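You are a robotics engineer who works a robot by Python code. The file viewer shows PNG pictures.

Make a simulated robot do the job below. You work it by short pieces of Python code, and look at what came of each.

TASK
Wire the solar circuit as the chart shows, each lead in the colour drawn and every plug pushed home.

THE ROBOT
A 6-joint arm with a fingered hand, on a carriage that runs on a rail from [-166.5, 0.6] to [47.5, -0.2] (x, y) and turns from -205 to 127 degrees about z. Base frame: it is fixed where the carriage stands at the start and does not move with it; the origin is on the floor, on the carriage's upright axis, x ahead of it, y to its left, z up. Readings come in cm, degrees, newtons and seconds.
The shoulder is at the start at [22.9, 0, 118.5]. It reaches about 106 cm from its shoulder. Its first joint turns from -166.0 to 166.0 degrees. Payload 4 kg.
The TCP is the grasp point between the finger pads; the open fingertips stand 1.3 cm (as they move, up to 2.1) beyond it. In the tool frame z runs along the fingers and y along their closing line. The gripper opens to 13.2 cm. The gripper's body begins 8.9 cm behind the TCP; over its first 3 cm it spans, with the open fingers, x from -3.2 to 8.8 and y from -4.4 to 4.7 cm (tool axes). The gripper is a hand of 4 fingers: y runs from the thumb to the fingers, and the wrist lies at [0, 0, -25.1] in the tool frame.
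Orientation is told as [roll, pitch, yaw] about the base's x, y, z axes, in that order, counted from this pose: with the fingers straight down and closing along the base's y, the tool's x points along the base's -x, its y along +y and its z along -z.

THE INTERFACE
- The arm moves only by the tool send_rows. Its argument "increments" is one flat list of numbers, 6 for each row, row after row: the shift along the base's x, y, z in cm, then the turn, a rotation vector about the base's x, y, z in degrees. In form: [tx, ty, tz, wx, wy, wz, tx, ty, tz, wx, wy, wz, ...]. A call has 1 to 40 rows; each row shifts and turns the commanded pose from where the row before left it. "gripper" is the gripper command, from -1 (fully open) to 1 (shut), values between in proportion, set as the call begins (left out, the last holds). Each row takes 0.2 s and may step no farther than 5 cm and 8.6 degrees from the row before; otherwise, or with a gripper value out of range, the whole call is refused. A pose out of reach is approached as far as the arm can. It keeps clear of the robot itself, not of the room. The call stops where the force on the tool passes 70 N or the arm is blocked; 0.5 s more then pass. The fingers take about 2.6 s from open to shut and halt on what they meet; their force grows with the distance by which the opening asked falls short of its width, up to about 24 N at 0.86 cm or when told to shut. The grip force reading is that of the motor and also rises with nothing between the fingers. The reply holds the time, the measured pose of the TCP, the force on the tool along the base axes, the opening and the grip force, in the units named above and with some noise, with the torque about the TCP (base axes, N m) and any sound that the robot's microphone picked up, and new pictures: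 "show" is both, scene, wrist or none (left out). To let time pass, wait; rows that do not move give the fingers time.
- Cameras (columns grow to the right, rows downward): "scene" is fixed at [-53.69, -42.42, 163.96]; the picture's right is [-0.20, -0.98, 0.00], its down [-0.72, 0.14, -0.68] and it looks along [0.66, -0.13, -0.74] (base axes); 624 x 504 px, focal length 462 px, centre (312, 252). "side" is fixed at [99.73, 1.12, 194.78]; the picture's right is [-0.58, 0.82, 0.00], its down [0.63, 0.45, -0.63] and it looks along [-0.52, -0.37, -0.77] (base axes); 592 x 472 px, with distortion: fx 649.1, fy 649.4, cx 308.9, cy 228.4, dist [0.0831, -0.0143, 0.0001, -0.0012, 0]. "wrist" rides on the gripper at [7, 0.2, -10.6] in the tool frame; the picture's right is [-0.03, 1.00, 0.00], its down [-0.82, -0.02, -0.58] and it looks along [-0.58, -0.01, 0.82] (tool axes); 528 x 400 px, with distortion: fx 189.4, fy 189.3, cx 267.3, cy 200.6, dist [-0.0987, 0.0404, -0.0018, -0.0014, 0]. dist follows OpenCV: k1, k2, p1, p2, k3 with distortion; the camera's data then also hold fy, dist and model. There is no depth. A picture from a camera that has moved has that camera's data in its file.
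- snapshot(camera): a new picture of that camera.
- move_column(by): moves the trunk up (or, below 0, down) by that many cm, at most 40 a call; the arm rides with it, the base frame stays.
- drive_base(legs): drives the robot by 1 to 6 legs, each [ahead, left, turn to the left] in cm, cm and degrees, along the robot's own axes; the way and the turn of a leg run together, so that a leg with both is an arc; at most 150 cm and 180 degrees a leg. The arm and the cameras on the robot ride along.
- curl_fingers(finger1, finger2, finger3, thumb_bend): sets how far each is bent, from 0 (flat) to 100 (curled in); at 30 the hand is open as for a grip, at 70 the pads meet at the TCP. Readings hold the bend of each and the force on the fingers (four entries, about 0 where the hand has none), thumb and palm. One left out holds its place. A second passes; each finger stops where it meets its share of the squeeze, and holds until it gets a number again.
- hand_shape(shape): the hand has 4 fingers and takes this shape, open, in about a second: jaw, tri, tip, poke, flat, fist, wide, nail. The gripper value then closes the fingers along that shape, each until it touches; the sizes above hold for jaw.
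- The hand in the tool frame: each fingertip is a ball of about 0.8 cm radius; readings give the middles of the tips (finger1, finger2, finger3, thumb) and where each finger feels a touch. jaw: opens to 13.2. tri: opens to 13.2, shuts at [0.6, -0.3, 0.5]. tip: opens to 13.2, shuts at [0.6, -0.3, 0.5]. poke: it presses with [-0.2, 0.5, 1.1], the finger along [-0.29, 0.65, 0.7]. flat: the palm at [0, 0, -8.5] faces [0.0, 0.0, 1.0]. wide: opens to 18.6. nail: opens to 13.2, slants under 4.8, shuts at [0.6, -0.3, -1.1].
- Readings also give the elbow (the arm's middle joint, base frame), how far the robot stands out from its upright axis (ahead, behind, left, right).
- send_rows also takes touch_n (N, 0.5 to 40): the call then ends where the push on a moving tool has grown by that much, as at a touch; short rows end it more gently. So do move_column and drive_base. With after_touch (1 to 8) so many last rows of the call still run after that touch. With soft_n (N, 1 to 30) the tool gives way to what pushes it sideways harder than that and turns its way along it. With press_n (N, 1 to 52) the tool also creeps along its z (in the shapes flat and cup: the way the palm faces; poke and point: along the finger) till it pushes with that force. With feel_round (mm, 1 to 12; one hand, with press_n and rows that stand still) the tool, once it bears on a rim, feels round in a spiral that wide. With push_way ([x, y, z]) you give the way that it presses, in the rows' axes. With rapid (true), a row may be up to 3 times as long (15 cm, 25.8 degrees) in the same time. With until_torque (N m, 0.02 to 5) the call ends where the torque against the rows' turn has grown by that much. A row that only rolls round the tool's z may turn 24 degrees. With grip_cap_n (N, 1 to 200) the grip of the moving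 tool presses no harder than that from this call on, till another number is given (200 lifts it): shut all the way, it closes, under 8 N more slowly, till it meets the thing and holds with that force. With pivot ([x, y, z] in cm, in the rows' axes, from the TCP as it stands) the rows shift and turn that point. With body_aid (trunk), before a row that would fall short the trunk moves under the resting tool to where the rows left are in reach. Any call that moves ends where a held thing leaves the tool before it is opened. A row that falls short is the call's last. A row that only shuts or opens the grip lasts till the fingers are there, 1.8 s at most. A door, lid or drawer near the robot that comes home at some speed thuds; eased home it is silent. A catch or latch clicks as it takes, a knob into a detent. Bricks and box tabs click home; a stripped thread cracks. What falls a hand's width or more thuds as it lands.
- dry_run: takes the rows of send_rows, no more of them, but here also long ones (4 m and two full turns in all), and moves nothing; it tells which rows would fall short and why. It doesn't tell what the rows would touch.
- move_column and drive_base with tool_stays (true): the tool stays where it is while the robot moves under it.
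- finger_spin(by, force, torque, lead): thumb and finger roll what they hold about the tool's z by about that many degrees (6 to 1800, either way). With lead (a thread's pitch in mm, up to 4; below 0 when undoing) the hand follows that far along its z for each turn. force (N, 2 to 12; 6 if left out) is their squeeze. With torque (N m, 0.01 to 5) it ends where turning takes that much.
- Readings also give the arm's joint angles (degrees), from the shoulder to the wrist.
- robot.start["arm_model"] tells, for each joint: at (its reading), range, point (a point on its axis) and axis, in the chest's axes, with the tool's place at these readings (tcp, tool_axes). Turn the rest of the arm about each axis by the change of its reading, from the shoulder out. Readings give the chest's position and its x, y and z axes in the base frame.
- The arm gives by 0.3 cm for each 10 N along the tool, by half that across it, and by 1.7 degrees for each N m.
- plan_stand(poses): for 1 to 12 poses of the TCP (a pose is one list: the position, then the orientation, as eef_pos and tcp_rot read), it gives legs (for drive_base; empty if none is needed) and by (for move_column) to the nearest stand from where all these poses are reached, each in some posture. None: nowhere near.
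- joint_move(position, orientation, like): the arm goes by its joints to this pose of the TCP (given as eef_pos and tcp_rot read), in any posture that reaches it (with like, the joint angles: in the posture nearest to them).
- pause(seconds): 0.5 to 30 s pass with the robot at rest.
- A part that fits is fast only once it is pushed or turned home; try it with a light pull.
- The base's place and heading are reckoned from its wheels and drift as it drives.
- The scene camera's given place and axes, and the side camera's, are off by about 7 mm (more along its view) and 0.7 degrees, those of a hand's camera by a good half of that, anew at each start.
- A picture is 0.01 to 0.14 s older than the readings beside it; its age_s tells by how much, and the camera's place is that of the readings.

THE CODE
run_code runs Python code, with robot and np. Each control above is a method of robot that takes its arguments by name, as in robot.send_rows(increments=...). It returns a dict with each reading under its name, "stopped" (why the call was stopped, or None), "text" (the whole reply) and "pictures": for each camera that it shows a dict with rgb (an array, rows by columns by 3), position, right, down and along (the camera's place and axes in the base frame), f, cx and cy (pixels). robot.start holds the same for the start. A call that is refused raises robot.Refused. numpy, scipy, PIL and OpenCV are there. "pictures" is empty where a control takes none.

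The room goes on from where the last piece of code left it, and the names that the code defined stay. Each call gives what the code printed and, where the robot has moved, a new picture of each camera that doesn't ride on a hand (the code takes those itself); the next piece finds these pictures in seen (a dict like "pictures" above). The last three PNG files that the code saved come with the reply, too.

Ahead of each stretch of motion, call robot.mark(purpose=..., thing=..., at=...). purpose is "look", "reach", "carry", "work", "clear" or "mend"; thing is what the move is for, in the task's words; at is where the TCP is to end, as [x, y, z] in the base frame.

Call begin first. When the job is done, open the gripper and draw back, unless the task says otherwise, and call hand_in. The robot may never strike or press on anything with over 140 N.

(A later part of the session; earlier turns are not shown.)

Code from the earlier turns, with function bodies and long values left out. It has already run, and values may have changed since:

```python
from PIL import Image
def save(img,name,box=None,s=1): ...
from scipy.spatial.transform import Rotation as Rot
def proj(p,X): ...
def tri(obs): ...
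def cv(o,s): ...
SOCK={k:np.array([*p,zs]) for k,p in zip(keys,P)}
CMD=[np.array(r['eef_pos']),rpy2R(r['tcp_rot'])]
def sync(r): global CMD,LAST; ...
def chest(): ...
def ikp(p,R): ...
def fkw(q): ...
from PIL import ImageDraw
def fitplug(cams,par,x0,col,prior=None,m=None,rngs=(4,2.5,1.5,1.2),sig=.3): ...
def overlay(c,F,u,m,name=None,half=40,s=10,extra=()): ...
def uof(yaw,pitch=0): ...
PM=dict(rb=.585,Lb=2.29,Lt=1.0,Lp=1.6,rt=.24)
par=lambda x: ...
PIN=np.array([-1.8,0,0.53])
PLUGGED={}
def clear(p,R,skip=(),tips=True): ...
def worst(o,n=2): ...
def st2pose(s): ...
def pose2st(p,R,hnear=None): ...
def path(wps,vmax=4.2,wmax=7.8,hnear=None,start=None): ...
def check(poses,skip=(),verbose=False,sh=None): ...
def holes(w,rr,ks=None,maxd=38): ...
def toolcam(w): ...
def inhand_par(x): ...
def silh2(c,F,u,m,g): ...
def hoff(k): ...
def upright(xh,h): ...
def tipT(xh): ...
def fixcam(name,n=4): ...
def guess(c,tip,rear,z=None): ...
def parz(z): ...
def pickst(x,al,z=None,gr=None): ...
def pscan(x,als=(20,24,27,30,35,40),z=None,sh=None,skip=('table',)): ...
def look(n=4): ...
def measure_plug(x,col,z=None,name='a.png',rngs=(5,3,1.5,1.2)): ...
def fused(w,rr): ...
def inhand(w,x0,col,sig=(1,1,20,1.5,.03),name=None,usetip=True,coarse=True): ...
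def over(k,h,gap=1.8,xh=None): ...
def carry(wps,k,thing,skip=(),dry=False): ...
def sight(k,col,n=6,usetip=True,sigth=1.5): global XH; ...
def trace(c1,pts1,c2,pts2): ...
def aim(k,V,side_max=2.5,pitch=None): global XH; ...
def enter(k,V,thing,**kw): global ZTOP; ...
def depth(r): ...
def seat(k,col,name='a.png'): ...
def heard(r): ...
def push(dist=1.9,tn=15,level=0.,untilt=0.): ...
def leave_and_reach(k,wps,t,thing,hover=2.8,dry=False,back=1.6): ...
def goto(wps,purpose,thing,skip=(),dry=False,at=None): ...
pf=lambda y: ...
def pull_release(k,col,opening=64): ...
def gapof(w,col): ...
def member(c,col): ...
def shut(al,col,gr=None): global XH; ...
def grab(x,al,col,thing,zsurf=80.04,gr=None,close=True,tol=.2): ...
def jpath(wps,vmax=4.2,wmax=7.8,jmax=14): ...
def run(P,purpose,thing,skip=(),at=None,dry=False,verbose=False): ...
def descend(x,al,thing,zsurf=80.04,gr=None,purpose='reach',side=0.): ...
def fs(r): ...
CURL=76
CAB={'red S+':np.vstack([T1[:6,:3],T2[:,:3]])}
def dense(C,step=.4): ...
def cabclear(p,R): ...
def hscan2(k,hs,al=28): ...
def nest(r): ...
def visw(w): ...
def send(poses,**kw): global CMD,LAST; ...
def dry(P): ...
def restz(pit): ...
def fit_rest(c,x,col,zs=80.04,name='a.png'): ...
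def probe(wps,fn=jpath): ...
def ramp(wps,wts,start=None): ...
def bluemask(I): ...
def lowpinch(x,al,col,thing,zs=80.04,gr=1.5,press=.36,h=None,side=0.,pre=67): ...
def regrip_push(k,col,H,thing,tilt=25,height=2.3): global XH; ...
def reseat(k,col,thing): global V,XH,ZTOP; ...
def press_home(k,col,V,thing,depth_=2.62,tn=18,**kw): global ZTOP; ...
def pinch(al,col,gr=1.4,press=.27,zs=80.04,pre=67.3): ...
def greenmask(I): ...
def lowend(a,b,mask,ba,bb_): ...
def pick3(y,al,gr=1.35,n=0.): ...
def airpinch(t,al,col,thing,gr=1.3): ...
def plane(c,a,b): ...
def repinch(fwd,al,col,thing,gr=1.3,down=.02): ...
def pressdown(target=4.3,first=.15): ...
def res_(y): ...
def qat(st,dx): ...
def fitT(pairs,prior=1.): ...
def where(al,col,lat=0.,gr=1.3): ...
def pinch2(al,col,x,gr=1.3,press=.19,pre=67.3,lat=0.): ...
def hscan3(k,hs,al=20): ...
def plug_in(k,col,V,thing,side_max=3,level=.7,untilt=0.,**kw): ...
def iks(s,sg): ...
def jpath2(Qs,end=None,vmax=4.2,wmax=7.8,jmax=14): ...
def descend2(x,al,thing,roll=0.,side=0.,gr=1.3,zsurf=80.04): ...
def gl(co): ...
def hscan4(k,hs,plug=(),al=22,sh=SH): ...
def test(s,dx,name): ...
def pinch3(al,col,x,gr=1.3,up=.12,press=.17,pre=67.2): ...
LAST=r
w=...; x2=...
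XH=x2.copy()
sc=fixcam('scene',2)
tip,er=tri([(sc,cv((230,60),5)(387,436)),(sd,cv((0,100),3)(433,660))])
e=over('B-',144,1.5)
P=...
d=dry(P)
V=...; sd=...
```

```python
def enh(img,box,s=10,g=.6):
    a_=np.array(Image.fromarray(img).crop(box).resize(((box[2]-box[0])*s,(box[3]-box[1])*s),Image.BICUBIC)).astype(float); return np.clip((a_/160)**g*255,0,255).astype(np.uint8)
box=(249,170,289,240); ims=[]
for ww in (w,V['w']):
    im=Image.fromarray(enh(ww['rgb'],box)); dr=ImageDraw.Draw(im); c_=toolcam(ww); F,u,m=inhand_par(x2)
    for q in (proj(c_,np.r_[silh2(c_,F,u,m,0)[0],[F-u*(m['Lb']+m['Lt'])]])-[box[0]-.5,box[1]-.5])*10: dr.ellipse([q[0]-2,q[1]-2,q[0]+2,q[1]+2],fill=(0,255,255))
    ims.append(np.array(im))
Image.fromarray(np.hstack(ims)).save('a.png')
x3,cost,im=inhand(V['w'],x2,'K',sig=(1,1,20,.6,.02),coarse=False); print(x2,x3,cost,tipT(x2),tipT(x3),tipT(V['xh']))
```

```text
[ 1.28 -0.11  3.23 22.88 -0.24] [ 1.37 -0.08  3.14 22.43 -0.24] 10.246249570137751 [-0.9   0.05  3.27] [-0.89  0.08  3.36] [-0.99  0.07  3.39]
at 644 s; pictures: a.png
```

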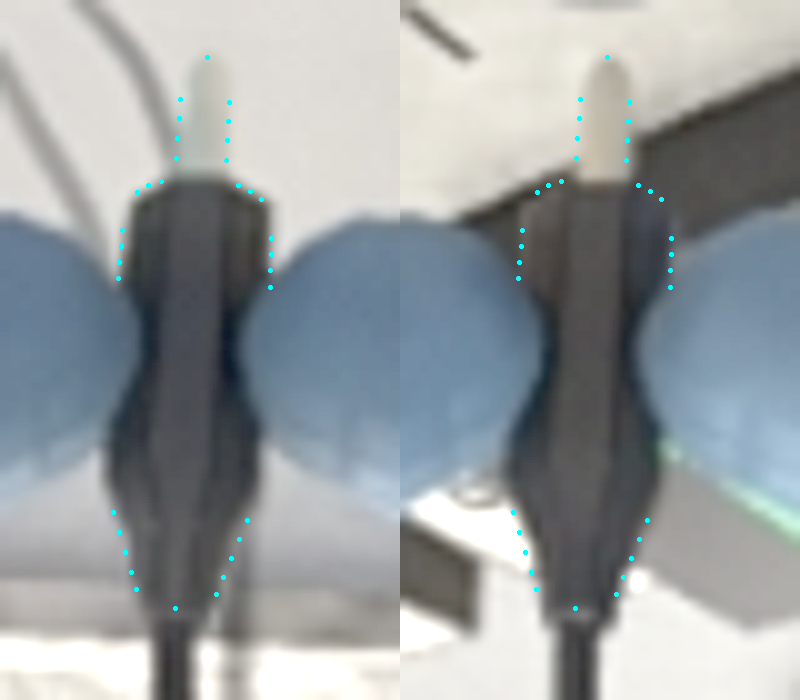

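```python
V['xh']=np.array([1.28,-.07,3.0,23.6,-.24]); holes(V['w'],V['rr'],['CB-'])
ok=plug_in('B-','K',V,'second black lead: plug into BATTERY minus'); print(ok,list(PLUGGED))
sc=fixcam('scene'); sd=fixcam('side'); save(sc['rgb'],'b.png',(240,120,380,230),7); save(sd['rgb'],'c.png',(100,200,340,360),4.5)
```

```text
shift [ 0.07  0.04 -1.51] turn [-2.73  1.14  0.02]
depth 0.74 stopped True F [-0.1, 0.1, -1.0] fingers [0.0, 7.0, 6.8, 0.0, 0.1, 0.0] []
(646.7, [-0.1, 0.1, -1.0], [7.0, 6.8], [[-1.86, 0.95, 0.44], [-1.75, -1.15, 0.55]], [[-1.75, 0.58, 0.38], [-1.93, -0.82, 0.46]], [69.0, 68.0])
depth 1.95 stopped False F [-0.4, 2.1, 12.4] fingers [0.0, 10.2, 9.2, 0.0, 0.0, 0.1] ['heard: snap']
None
(648.6, [-0.4, 2.1, 12.4], [10.2, 9.2], [[-1.78, 1.07, 0.31], [-1.78, -1.05, 0.46]], [[-1.83, 0.58, 0.27], [-1.78, -0.6, 0.45]], [69.0, 69.0])
in hand [ 1.14 -0.02  1.2  23.83 -0.24] body front [-0.09  0.14 -0.17]
pull [0.31, 0.9, -1.4] []
pull [0.03, 1.57, -4.69] []
in hand [ 1.42  0.02  0.62 23.84 -0.24] body front [-0.11  0.04 -0.23]
released [0.1, 0.0, 0.0, 0.0, 0.1, 0.1]
True ['S+', 'IN+', 'S-', 'FA', 'O+', 'N-', 'L+', 'O-', 'L-', 'IN-', 'M+', 'FB', 'M-', 'N+', 'B+', 'CB+', 'B-']
at 652 s; pictures: scene, side, a.png, b.png, c.png
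```

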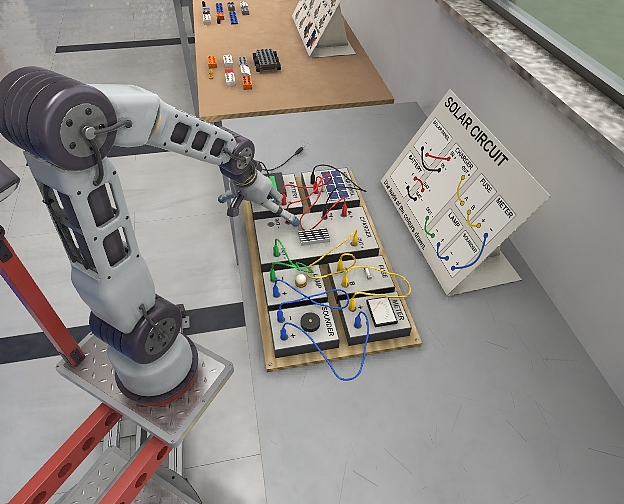

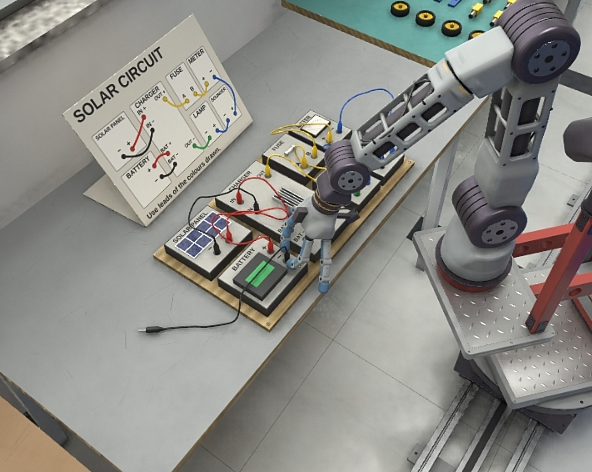

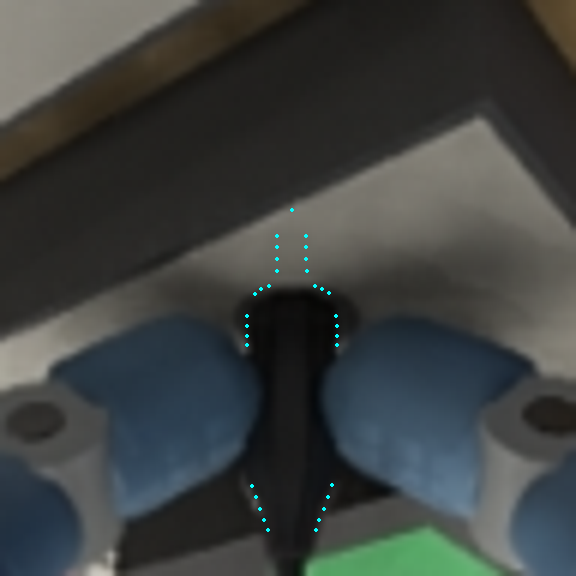

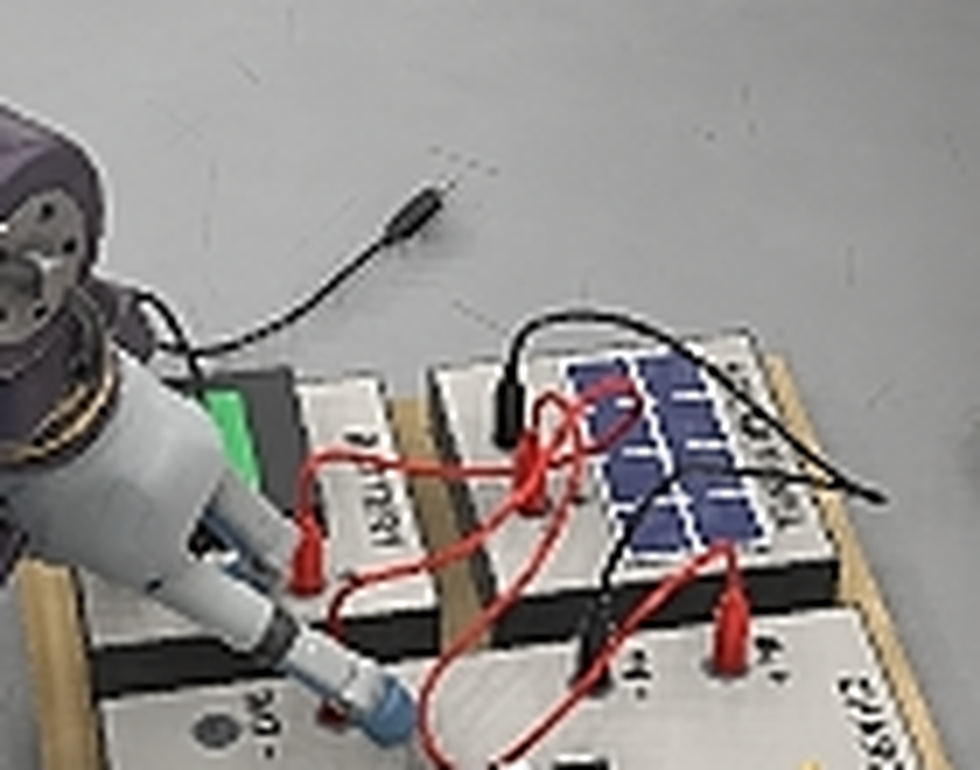

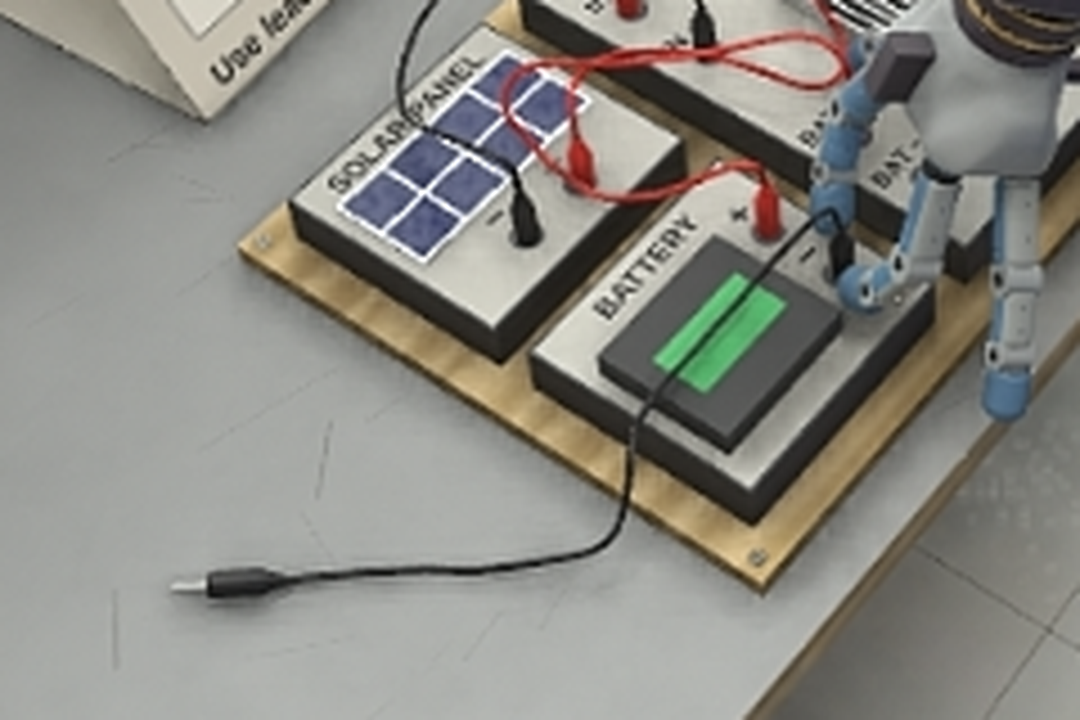

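```python
a=cv((240,120),7); b=cv((100,200),4.5)
x0=guess(sd,b(170,587),b(288,578)); print(x0)
xK,s_=fitplug([sc,sd],par,x0,'K'); print(xK,s_.cost)
pscan(xK,als=(20,22,24))
CAB['k2']=np.array([[36.4,-50,87.6],[37,-50.1,89.6],[39,-50.4,90.3],[43,-51,89.5],[47,-51.5,87],[50.5,-51.5,84],[53,-51.3,81.5],[55,-53.5,80.5],[58,-58,80.3],[61,-61.5,80.6]])
print(((proj(sd,CAB['k2'])-[99.5,199.5])*4.5).round())
hov=pickst(xK,22); hov[2]+=4
s=pose2st(*CMD); u=uof(s[3])
Qs=[ikp(*CMD),iks([*(s[:3]+u*.7+[0,0,3]),143,22],1),iks([38,-50,94,128,14],1),iks([43,-52,96,100,6],1),iks([49,-54,96,66,-3],1),iks([58,-59,93.5,6,-28],1),iks(hov,-1)]
print(np.round(Qs)); P=jpath2(Qs,hov); check(P,skip=('B-',)); print(len(P),[min(v[0] for k,v in cabclear(*p).items()) for p in P])
qe=Qs[-1].copy(); ext=[]
for i in range(1,7):
    q=qe.copy(); q[5]-=16*i; p_,R_=fkw(q)[:2]; ext.append((p_,Rot.from_matrix(R_).as_matrix()))
d=dry(P+ext); print(d)
```

```text
[ 64.14 -64.27 -49.92]
[ 64.24 -64.21 -49.85] 13.481669728285588
20 [[-12, 35, 112, -148, 41, -108], [-12, 35, 112, 32, -41, 72]] [('battery', -0.4), ('modules', 0.5), ('board', 3.2)]
22 [[-12, 35, 111, -146, 38, -110], [-12, 35, 111, 34, -38, 70]] [('battery', 0.3), ('modules', 1.4), ('board', 3.6)]
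24 [[-12, 34, 110, -144, 35, -112], [-12, 34, 110, 36, -35, 68]] [('battery', 1.0), ('modules', 2.2), ('board', 4.0)]
[[838. 230.]
 [827. 211.]
 [794. 227.]
 [730. 291.]
 [668. 378.]
 [623. 470.]
 [596. 541.]
 [531. 560.]
 [411. 560.]
 [306. 565.]]
[[   2.   -3.  136.    5.   24. -101.]
 [   2.   -6.  133.    4.   31.  -99.]
 [  -3.   -2.  118.   -5.   51.  -73.]
 [  -6.    9.  100.   -5.   67.  -43.]
 [  -5.   21.   82.    3.   77.  -12.]
 [   1.   26.   82.   25.   55.   31.]
 [ -12.   31.  110.   38.  -34.   66.]]
rows 30 margin 13.0 max step 12.0 min|J5| 4.0 end [-12  31 110  38 -34  66] [('plug CB+', 1.3), ('sink', 2.4), ('modules', 2.9)]
30 [0.7, 1.1, 2.2, 3.6, 4.4, 4.7, 5.1, 5.8, 6.5, 7.1, 7.5, 7.2, 6.6, 6.5, 6.6, 7.1, 7.8, 8.6, 9.9, 11.3, 11.9, 11.1, 10.1, 9.1, 8.2, 7.3, 6.3, 5.4, 3.9, 3.5]
['every row is in reach']
at 652 s; pictures: scene, side
```

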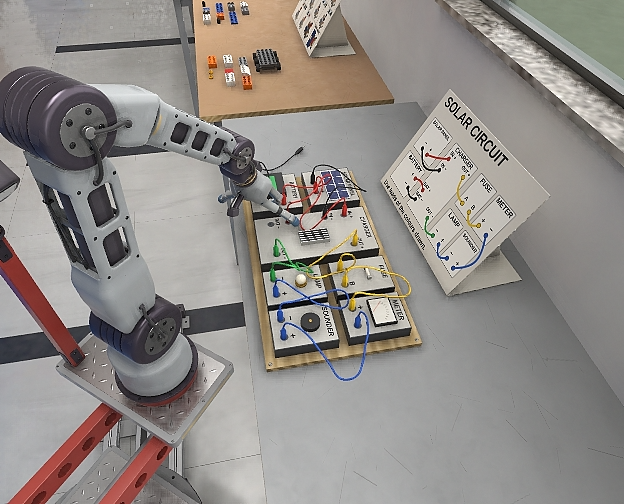

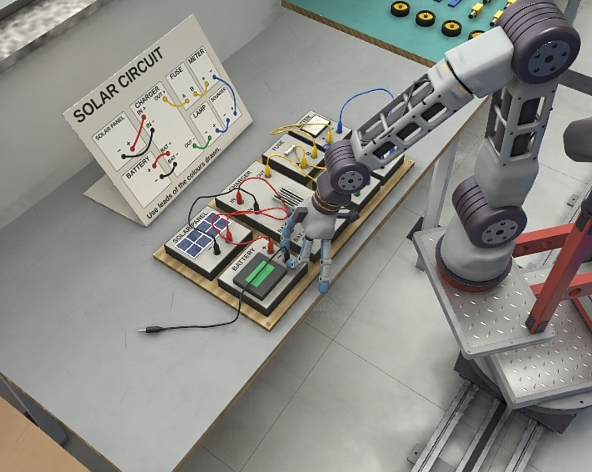

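```python
if d==['every row is in reach'] and run(P,'reach','free plug of the second black lead',skip=('B-',),at=st2pose(pickst(xK,21))[0]):
    xK=measure_plug(xK,'K'); w,c=look(); out=fit_rest(c,xK,'K',name='b.png')
```

```text
rows 30 margin 13.0 max step 12.0 min|J5| 4.0 end [-12  31 110  38 -34  66] [('plug CB+', 1.3), ('sink', 2.4), ('modules', 2.9)]
{'time': 658.1, 'stopped': None, 'contact_force': [-0.2, 0.2, -0.3], 'grip_force': 0.0, 'joint angles': [-12.1, 30.7, 0.0, 110.4, 37.6, -33.1, 65.8]}
plug [ 64.46 -64.09 -47.23] cost 5.0
[(np.float64(4.9), 0, [64.46, -64.09, -47.27]), (np.float64(7.1), -4, [64.44, -64.07, -47.36]), (np.float64(10.6), -8, [64.42, -64.05, -47.32]), (np.float64(14.4), -12, [64.41, -64.03, -46.89]), (np.float64(17.7), -16, [64.38, -63.99, -46.58])]
at 658 s; pictures: scene, side, a.png, b.png
```

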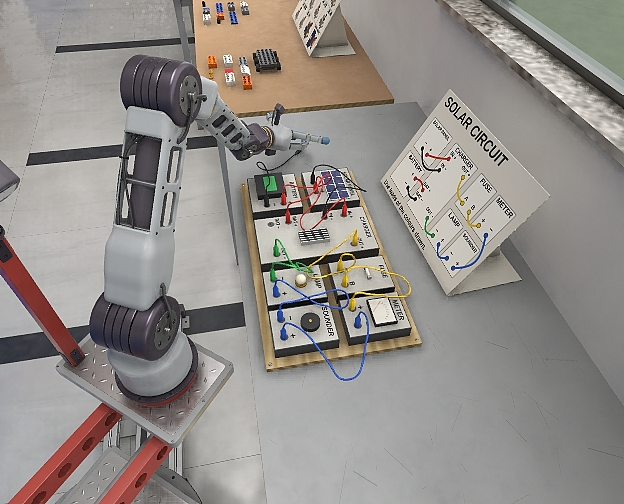

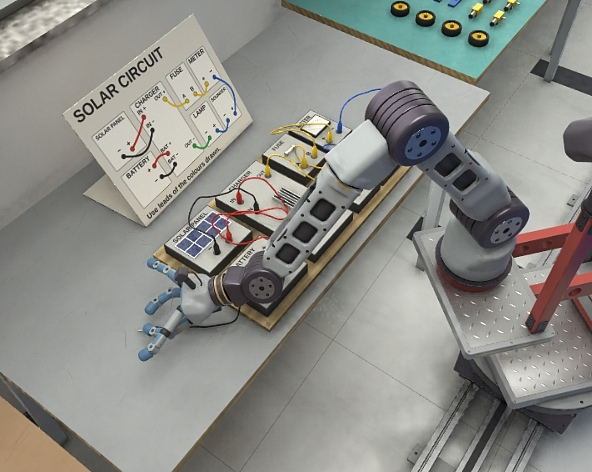

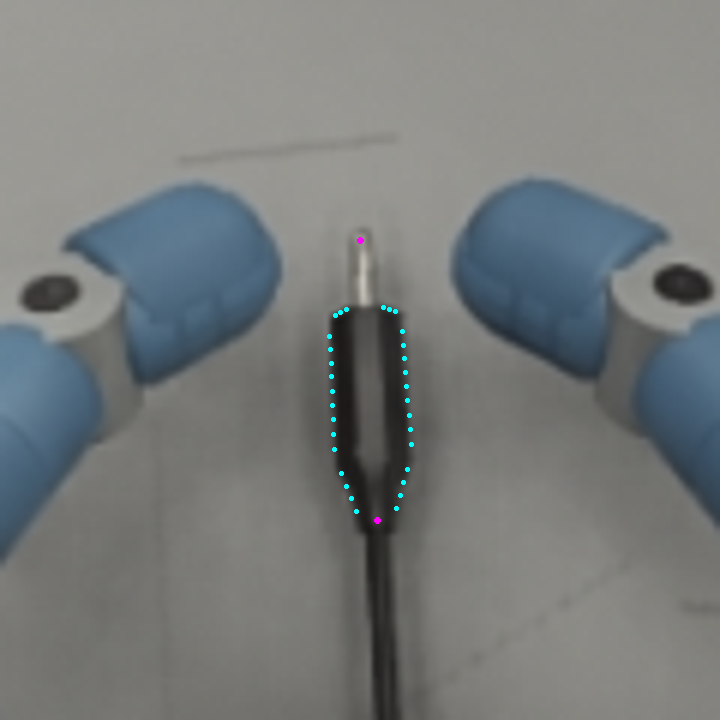

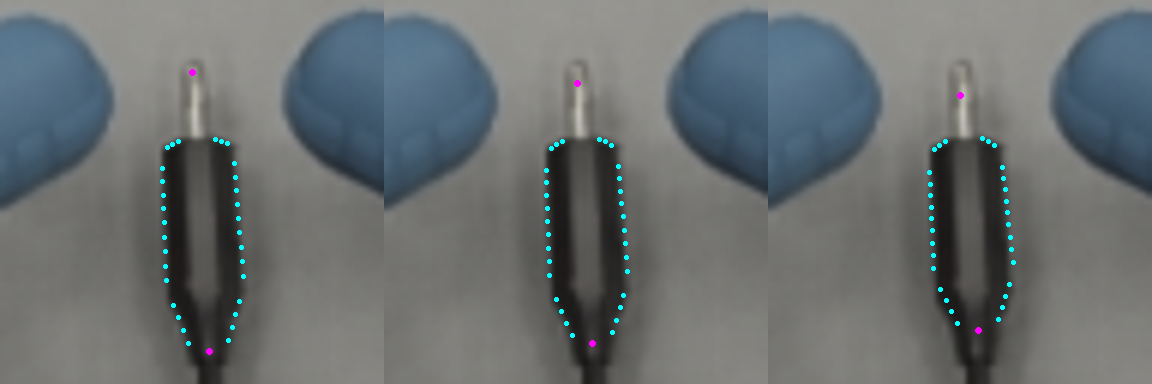

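```python
print(PM,[round(restz(p_),2) for p_ in (8,4,0,-4)])
res=[]; ims=[]
for z_,pit in ((.62,0),(.7,4),(.8,8),(.9,12),(1.0,0),(1.4,0)):
    pp=lambda y:(np.array([y[0],y[1],80.04+z_]),uof(y[2],pit),PM); y,s_=fitplug([c],pp,xK,'K',rngs=(3,2,1.5,1.2)); print(z_,pit,y,round(s_.cost,1)); ims.append(np.array(overlay(c,*pp(y),None,half=32,s=6)))
Image.fromarray(np.vstack([np.hstack(ims[:3]),np.hstack(ims[3:])])).save('a.png')
Image.fromarray(np.hstack([np.array(overlay(c_,*par(xK),None,half=20,s=14)) for c_ in (sc,sd)])).save('b.png')
```

```text
{'rb': 0.585, 'Lb': 2.29, 'Lt': 1.0, 'Lp': 1.6, 'rt': 0.24} [np.float64(0.55), np.float64(0.56), np.float64(0.56), np.float64(0.56)]
0.62 0 [ 64.44 -64.07 -47.26] 5.0
0.7 4 [ 64.43 -64.06 -47.32] 4.8
0.8 8 [ 64.42 -64.05 -47.25] 5.8
0.9 12 [ 64.41 -64.03 -47.2 ] 6.7
1.0 0 [ 64.3  -63.92 -47.51] 11.3
1.4 0 [ 64.16 -63.75 -47.38] 21.0
at 658 s; pictures: a.png, b.png
```

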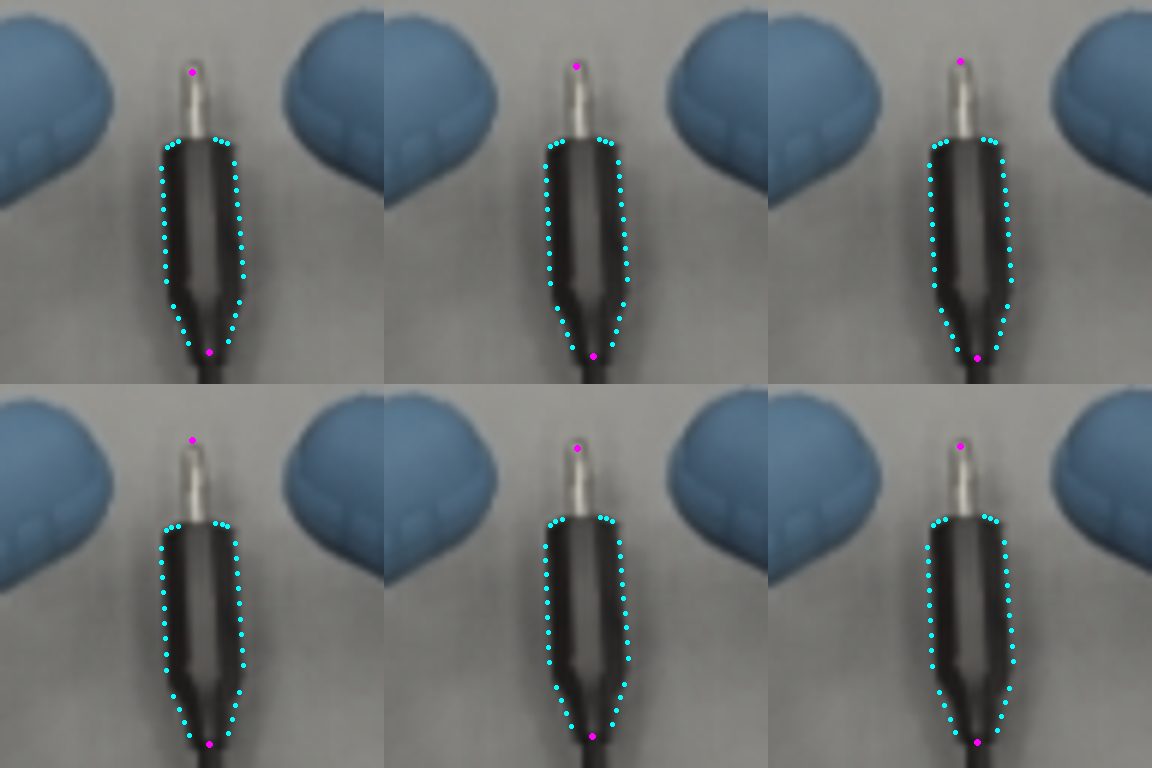

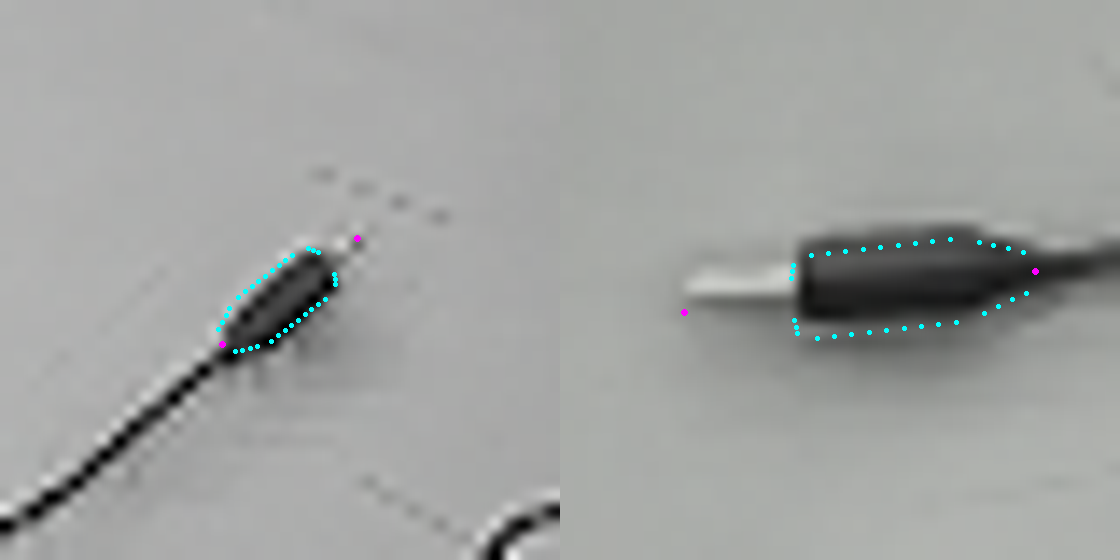

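```python
xK=np.array([64.43,-64.06,-47.3])
zp=descend2(xK,20,'free plug of the second black lead',gr=1.38)
if zp is not None:
    w,c=look(2); xw,cost,im=inhand(w,[1.35,0,0,24,-.17],'K',sig=(1,1,20,3,.03),name='a.png'); print(xw,cost)
```

```text
[('battery', -0.6), ('modules', 0.5), ('board', 3.0)]
touch True pinch over surface 0.75 [0.8, 0.3, 1.5] [0.0, 0.3, 0.8, 0.1, 0.0, 0.0] [None, [-2.52, 1.71, 1.11], [-2.36, -1.74, 1.26], None]
[ 1.44 -0.37 -2.15 22.23 -0.16] 10.217266780354084
at 662 s; pictures: scene, side, a.png
```

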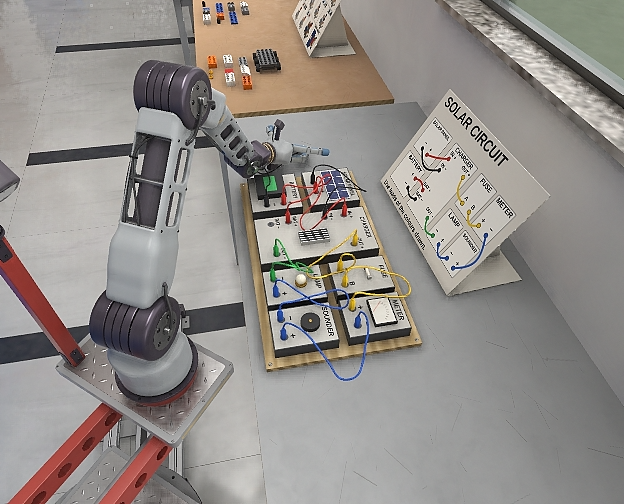

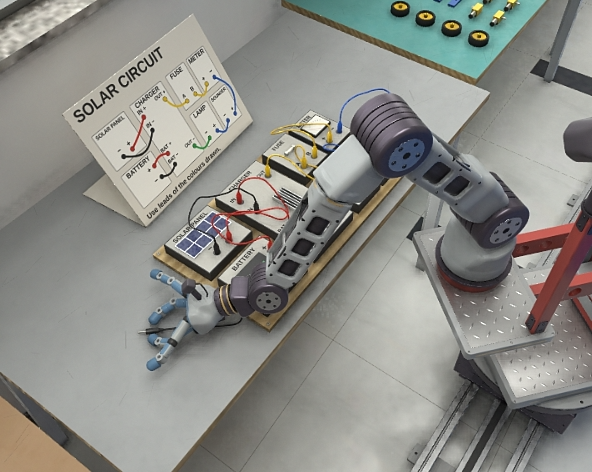

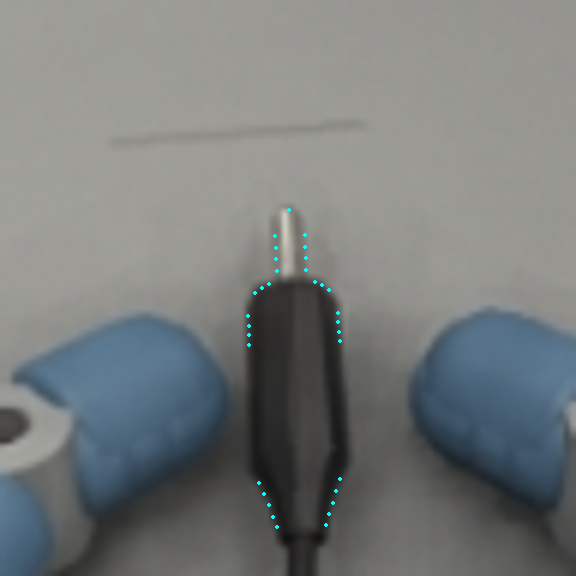

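```python
s=pose2st(*CMD); ey=CMD[1][:,1].copy(); ey[2]=0; p=CMD[0]+uof(s[3])*.08-ey*.3+[0,0,.18]
r=send([(CMD[0]+[0,0,.18],CMD[1]),(p,CMD[1]),(p,CMD[1])]); print(r['stopped'],fs(r))
if max(r['finger forces'][1:3])<.2:
    cc=[CMD[0].copy(),CMD[1].copy()]; r=robot.curl_fingers(finger2=67.2,finger3=67.2); LAST=r; print('light',fs(r))
    if abs(r['fingertips'][1][1]+r['fingertips'][2][1])<.5:
        r=send([(cc[0]-[0,0,.3*i/2],cc[1]) for i in (1,2,2,2)]); print('pressed',r['stopped'],r.get('mean force'),fs(r))
        if not r['stopped']:
            if r['mean force'][2]<2.0:
                r=send([(CMD[0]-[0,0,float(np.clip((4.0-r['mean force'][2])/30,.05,.13))],CMD[1])]*3); print('pressed',r.get('mean force'),fs(r))
            r=robot.curl_fingers(finger2=CURL,finger3=CURL); sync(r); print(fs(r))
            w,c=look(2); XH,cost,im=inhand(w,[1.3,0,0,21.5,-.22],'K',sig=(1,1,20,1.5,.02),name='a.png'); print(XH,cost,nest(r))
```

```text
None (663.0, [-0.2, -0.3, 0.6], [0.1, 0.0], [[-1.71, 1.83, 0.51], [-1.78, -1.65, 0.52]], [None, None], [64.0, 65.0])
light (664.2, [0.0, 0.2, 0.2], [0.2, 0.2], [[-1.82, 1.4, 0.47], [-1.85, -1.24, 0.42]], [None, None], [67.0, 67.0])
pressed None [-1.18, 0.21, 2.79] (665.5, [-0.4, 0.3, 3.2], [1.7, 3.3], [[-1.87, 1.27, 0.59], [-1.76, -1.35, 0.6]], [[-2.06, 0.73, 0.61], [-2.25, -1.02, 1.1]], [67.0, 67.0])
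(666.4, [-0.3, -1.1, 2.6], [6.5, 7.8], [[-1.83, 1.07, 0.53], [-1.74, -1.26, 0.5]], [[-1.96, 0.63, 0.53], [-2.06, -0.74, 0.69]], [68.0, 68.0])
[ 1.32 -0.05 -0.5  19.11 -0.22] 18.721729378794254 (-0.59, 2.33)
at 666 s; pictures: scene, side, a.png
```

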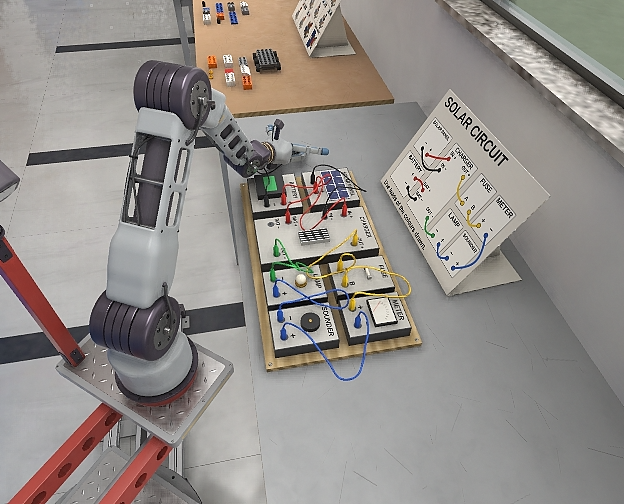

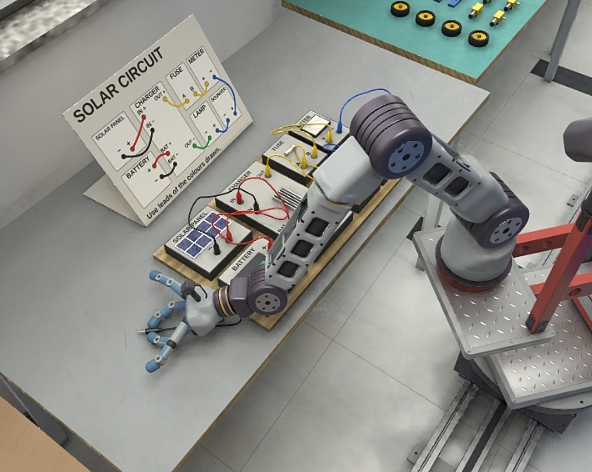

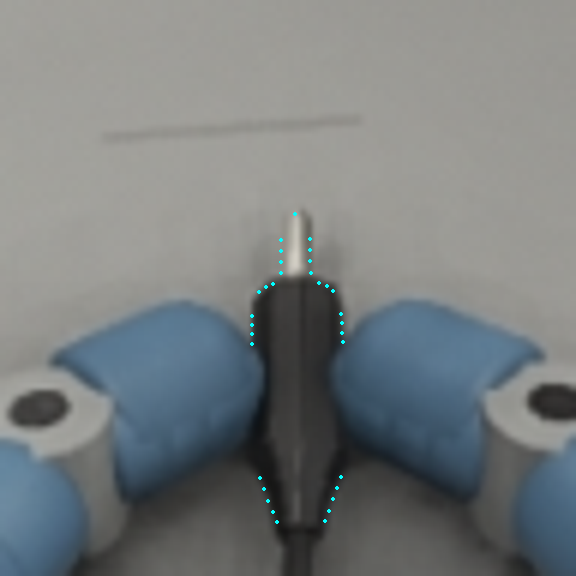

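```python
XH[3]=20; XH[4]=-.22
hscan4('CB-',(86,90,93,96,100),sh=chest())
e=over('CB-',93,1.5); s=pose2st(*CMD)
Qs=[iks(s,-1),iks([s[0]-.3,s[1]+.3,84.3,-46,-63],-1),iks([56.5,-60,93,-15,-30],1),iks([46,-56.5,98,32,0],1),iks([35.5,-53,98,72,15],1),iks([29.6,-50.2,93,90,20],1),iks(e,1)]
print(np.round(Qs))
P=jpath2(Qs,e); check(P,skip=('table','CB-'))
print([ (min(v[0] for k,v in cabclear(*p).items() if k!='k2')) for p in P]); d=dry(P); print(len(P),d)
```

```text
CB- 86 (array([ -2, 135,  40,  -7]), 12) [('battery', 0.3), ('plug B-', 0.9)] (1.6, 'k2') view 5.9
CB- 90 (array([ -3, 136,  38, -12]), 11) [('battery', 1.0), ('plug B-', 1.2)] (1.8, 'k2') view 5.9
CB- 93 (array([ -4, 137,  37, -16]), 10) [('plug B-', 1.4), ('battery', 1.5)] (2.0, 'k2') view 5.9
CB- 96 (array([ -5, 137,  36, -20]), 10) [('plug O-', 1.4), ('plug B-', 1.6)] (2.2, 'k2') view 5.9
CB- 100 (array([ -5, 138,  34, -25]), 9) [('plug O-', 0.7), ('plug B-', 1.9)] (1.7, 'green') view 5.9
[[-12.  35. 112.  28. -40.  74.]
 [-11.  30. 110.  35. -25.  65.]
 [ -0.  22.  90.  19.  42.  54.]
 [ -3.  21.  80.   0.  79.  20.]
 [ -6.   2. 107. -16.  67. -11.]
 [ -5.  -8. 127. -21.  51. -24.]
 [ -6.  -7. 133. -23.  43. -23.]]
rows 25 margin 14.0 max step 13.0 min|J5| 3.0 end [ -6  -7 133 -23  43 -23] [('battery', 2.3), ('plug O-', 2.3), ('plug B-', 2.7)]
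[8.2, 9.6, 10.9, 11.6, 11.9, 11.8, 11.1, 10.8, 10.8, 10.4, 10.2, 10.2, 9.9, 9.9, 9.8, 9.6, 9.4, 9.1, 8.6, 8.3, 7.6, 6.9, 5.8, 3.2, 2.9]
25 ['every row is in reach']
at 666 s; pictures: scene, side
```

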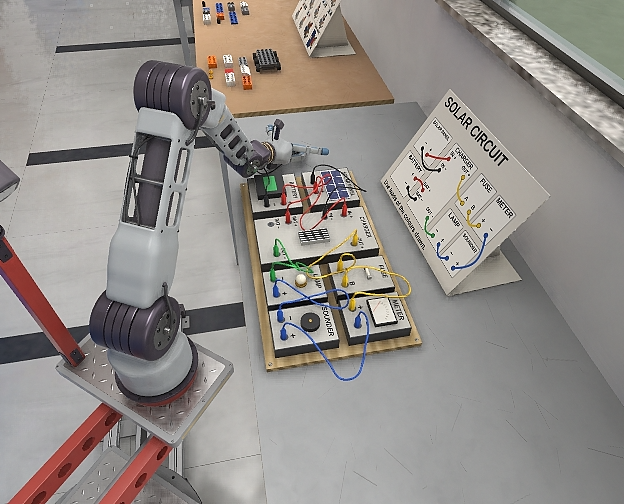

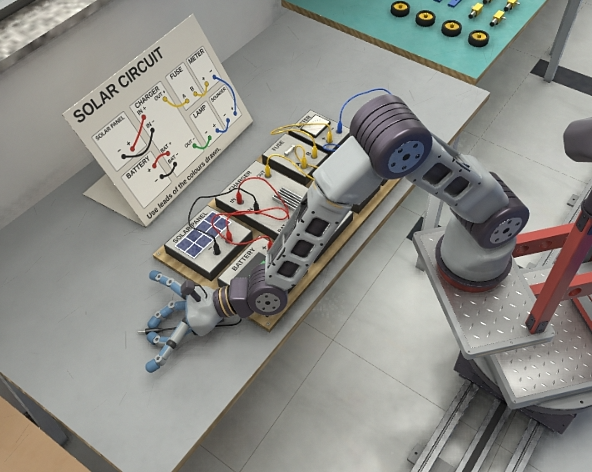

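```python
if d==['every row is in reach'] and run(P,'carry','second black lead: plug to CHARGER BAT minus',skip=('table','CB-')):
    print(nest(LAST)); V=sight('CB-','K',n=2,sigth=2.5); sd=fixcam('side',2); save(sd['rgb'],'c.png',(160,150,360,330),5)
```

```text
rows 25 margin 14.0 max step 13.0 min|J5| 3.0 end [ -6  -7 133 -23  43 -23] [('battery', 2.3), ('plug O-', 2.3), ('plug B-', 2.7)]
{'time': 672.2, 'stopped': None, 'contact_force': [0.0, -0.6, -0.1], 'grip_force': 6.0, 'joint angles': [-5.8, -6.2, 0.0, 132.6, -23.7, 44.3, -22.0]}
(-0.53, 2.33)
in hand [ 1.32 -0.05 -0.5  20.   -0.22] -> [ 1.5  -0.03 -0.   19.49 -0.23] 10.9 disc (array([0.02, 0.08, 0.  ]), 0.008, 0.84)
hole [0.14 0.13 0.  ] 0.71 before [[0.17, 0.12, 0.95, 32.27], [0.12, 0.15, 0.96, 33.35], [0.1, 0.15, 0.87, 23.38], [0.15, 0.14, 0.91, 12.32], [0.17, 0.14, 0.94, 14.5], [0.15, 0.12, 0.83, 14.06]]
at 673 s; pictures: scene, side, a.png, b.png, c.png
```

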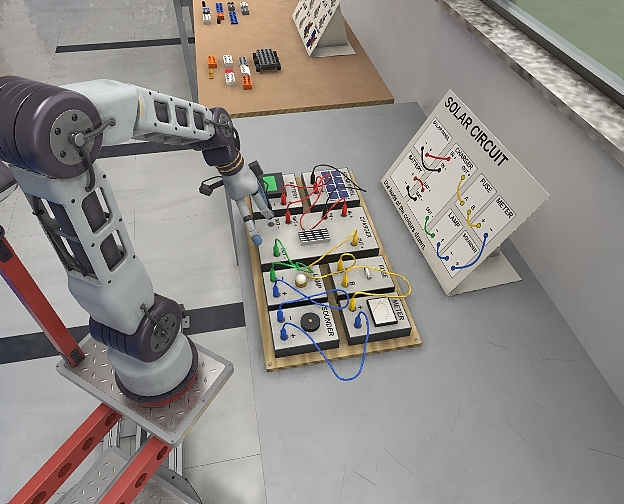

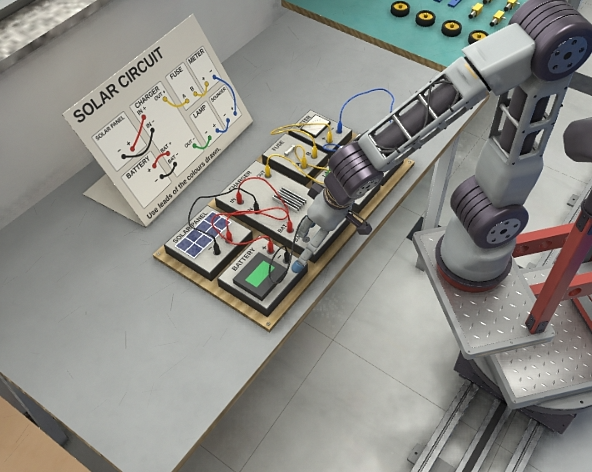

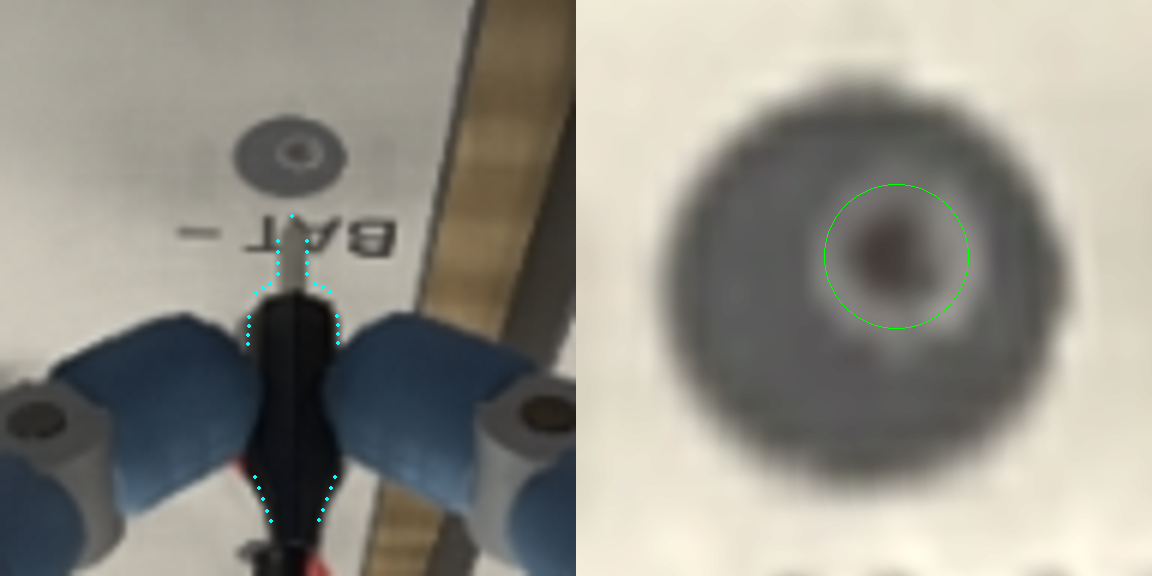

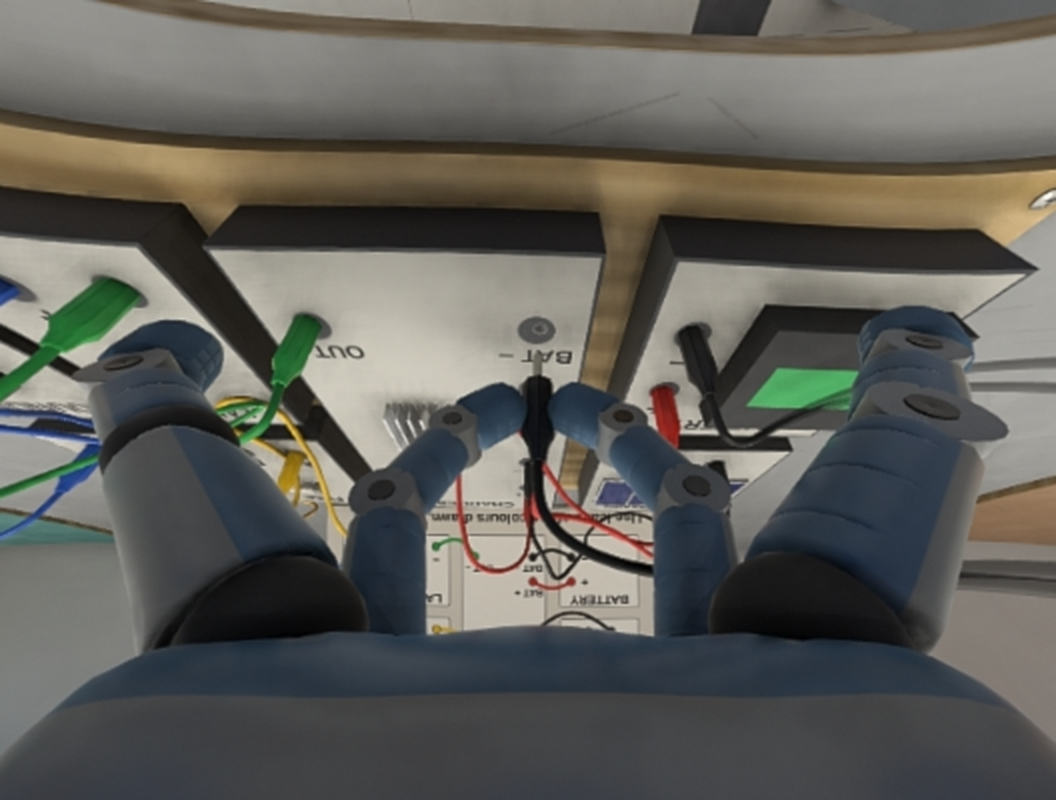

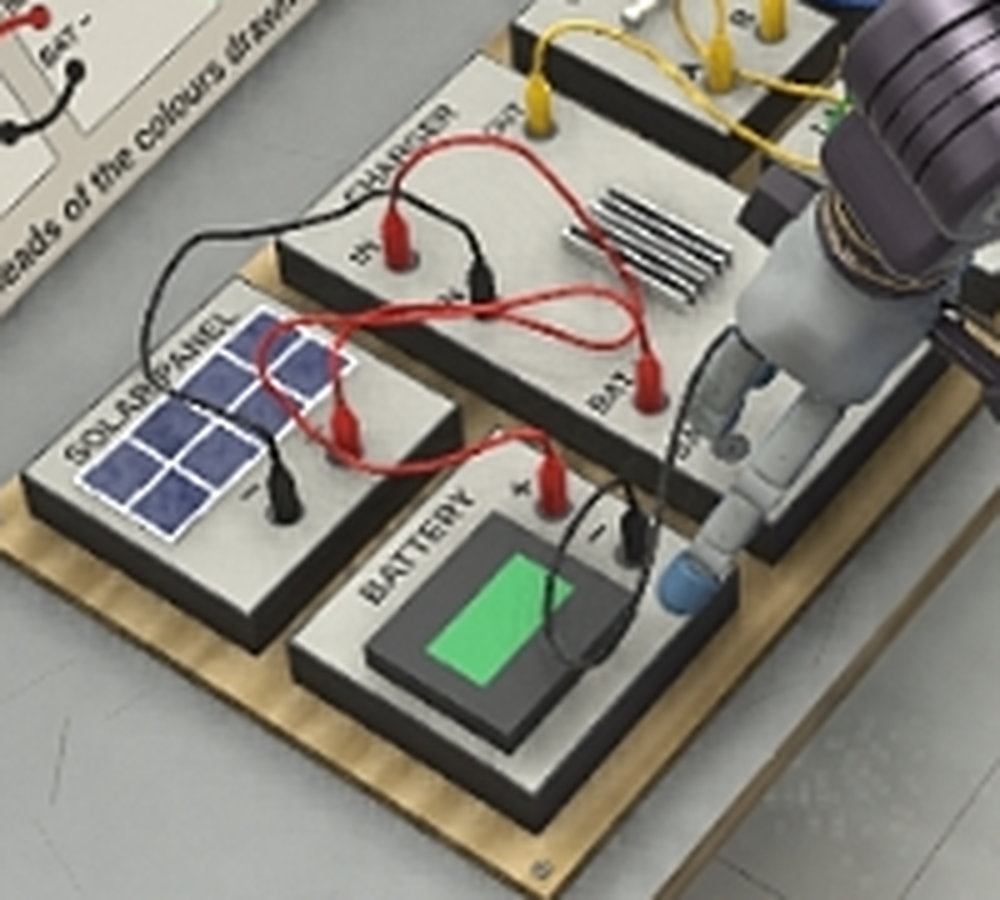

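```python
print(fs(V['rr']))
ims=[]
for n_ in (-.35,-.45,-.55):
    x3,cost,im=inhand(V['w'],[1.25,0,0,20,n_],'K',sig=(1,1,20,2,.015)); print(n_,x3,round(cost,1),tipT(x3))
    im=Image.fromarray(enh(V['w']['rgb'],box)); dr=ImageDraw.Draw(im); c_=toolcam(V['w']); F,u,m=inhand_par(x3)
    for q in (proj(c_,np.r_[silh2(c_,F,u,m,0)[0],[F-u*(m['Lb']+m['Lt'])]])-[box[0]-.5,box[1]-.5])*10: dr.ellipse([q[0]-2,q[1]-2,q[0]+2,q[1]+2],fill=(0,255,255))
    ims.append(np.array(im))
Image.fromarray(np.hstack([enh(w['rgb'],box)]+ims)).save('a.png')
```

```text
(672.2, [0.0, -0.6, -0.1], [6.2, 6.1], [[-1.83, 1.07, 0.53], [-1.74, -1.26, 0.5]], [[-2.02, 0.59, 0.54], [-2.06, -0.61, 0.59]], [68.0, 68.0])
-0.35 [ 1.46 -0.03 -0.12 14.33 -0.36] 12.3 [-1.39 -0.04  3.58]
-0.45 [ 1.53 -0.04 -0.1  15.05 -0.46] 10.2 [-1.43 -0.04  3.67]
-0.55 [ 1.6  -0.04 -0.01 15.86 -0.55] 9.1 [-1.46 -0.04  3.76]
at 673 s; pictures: a.png
```

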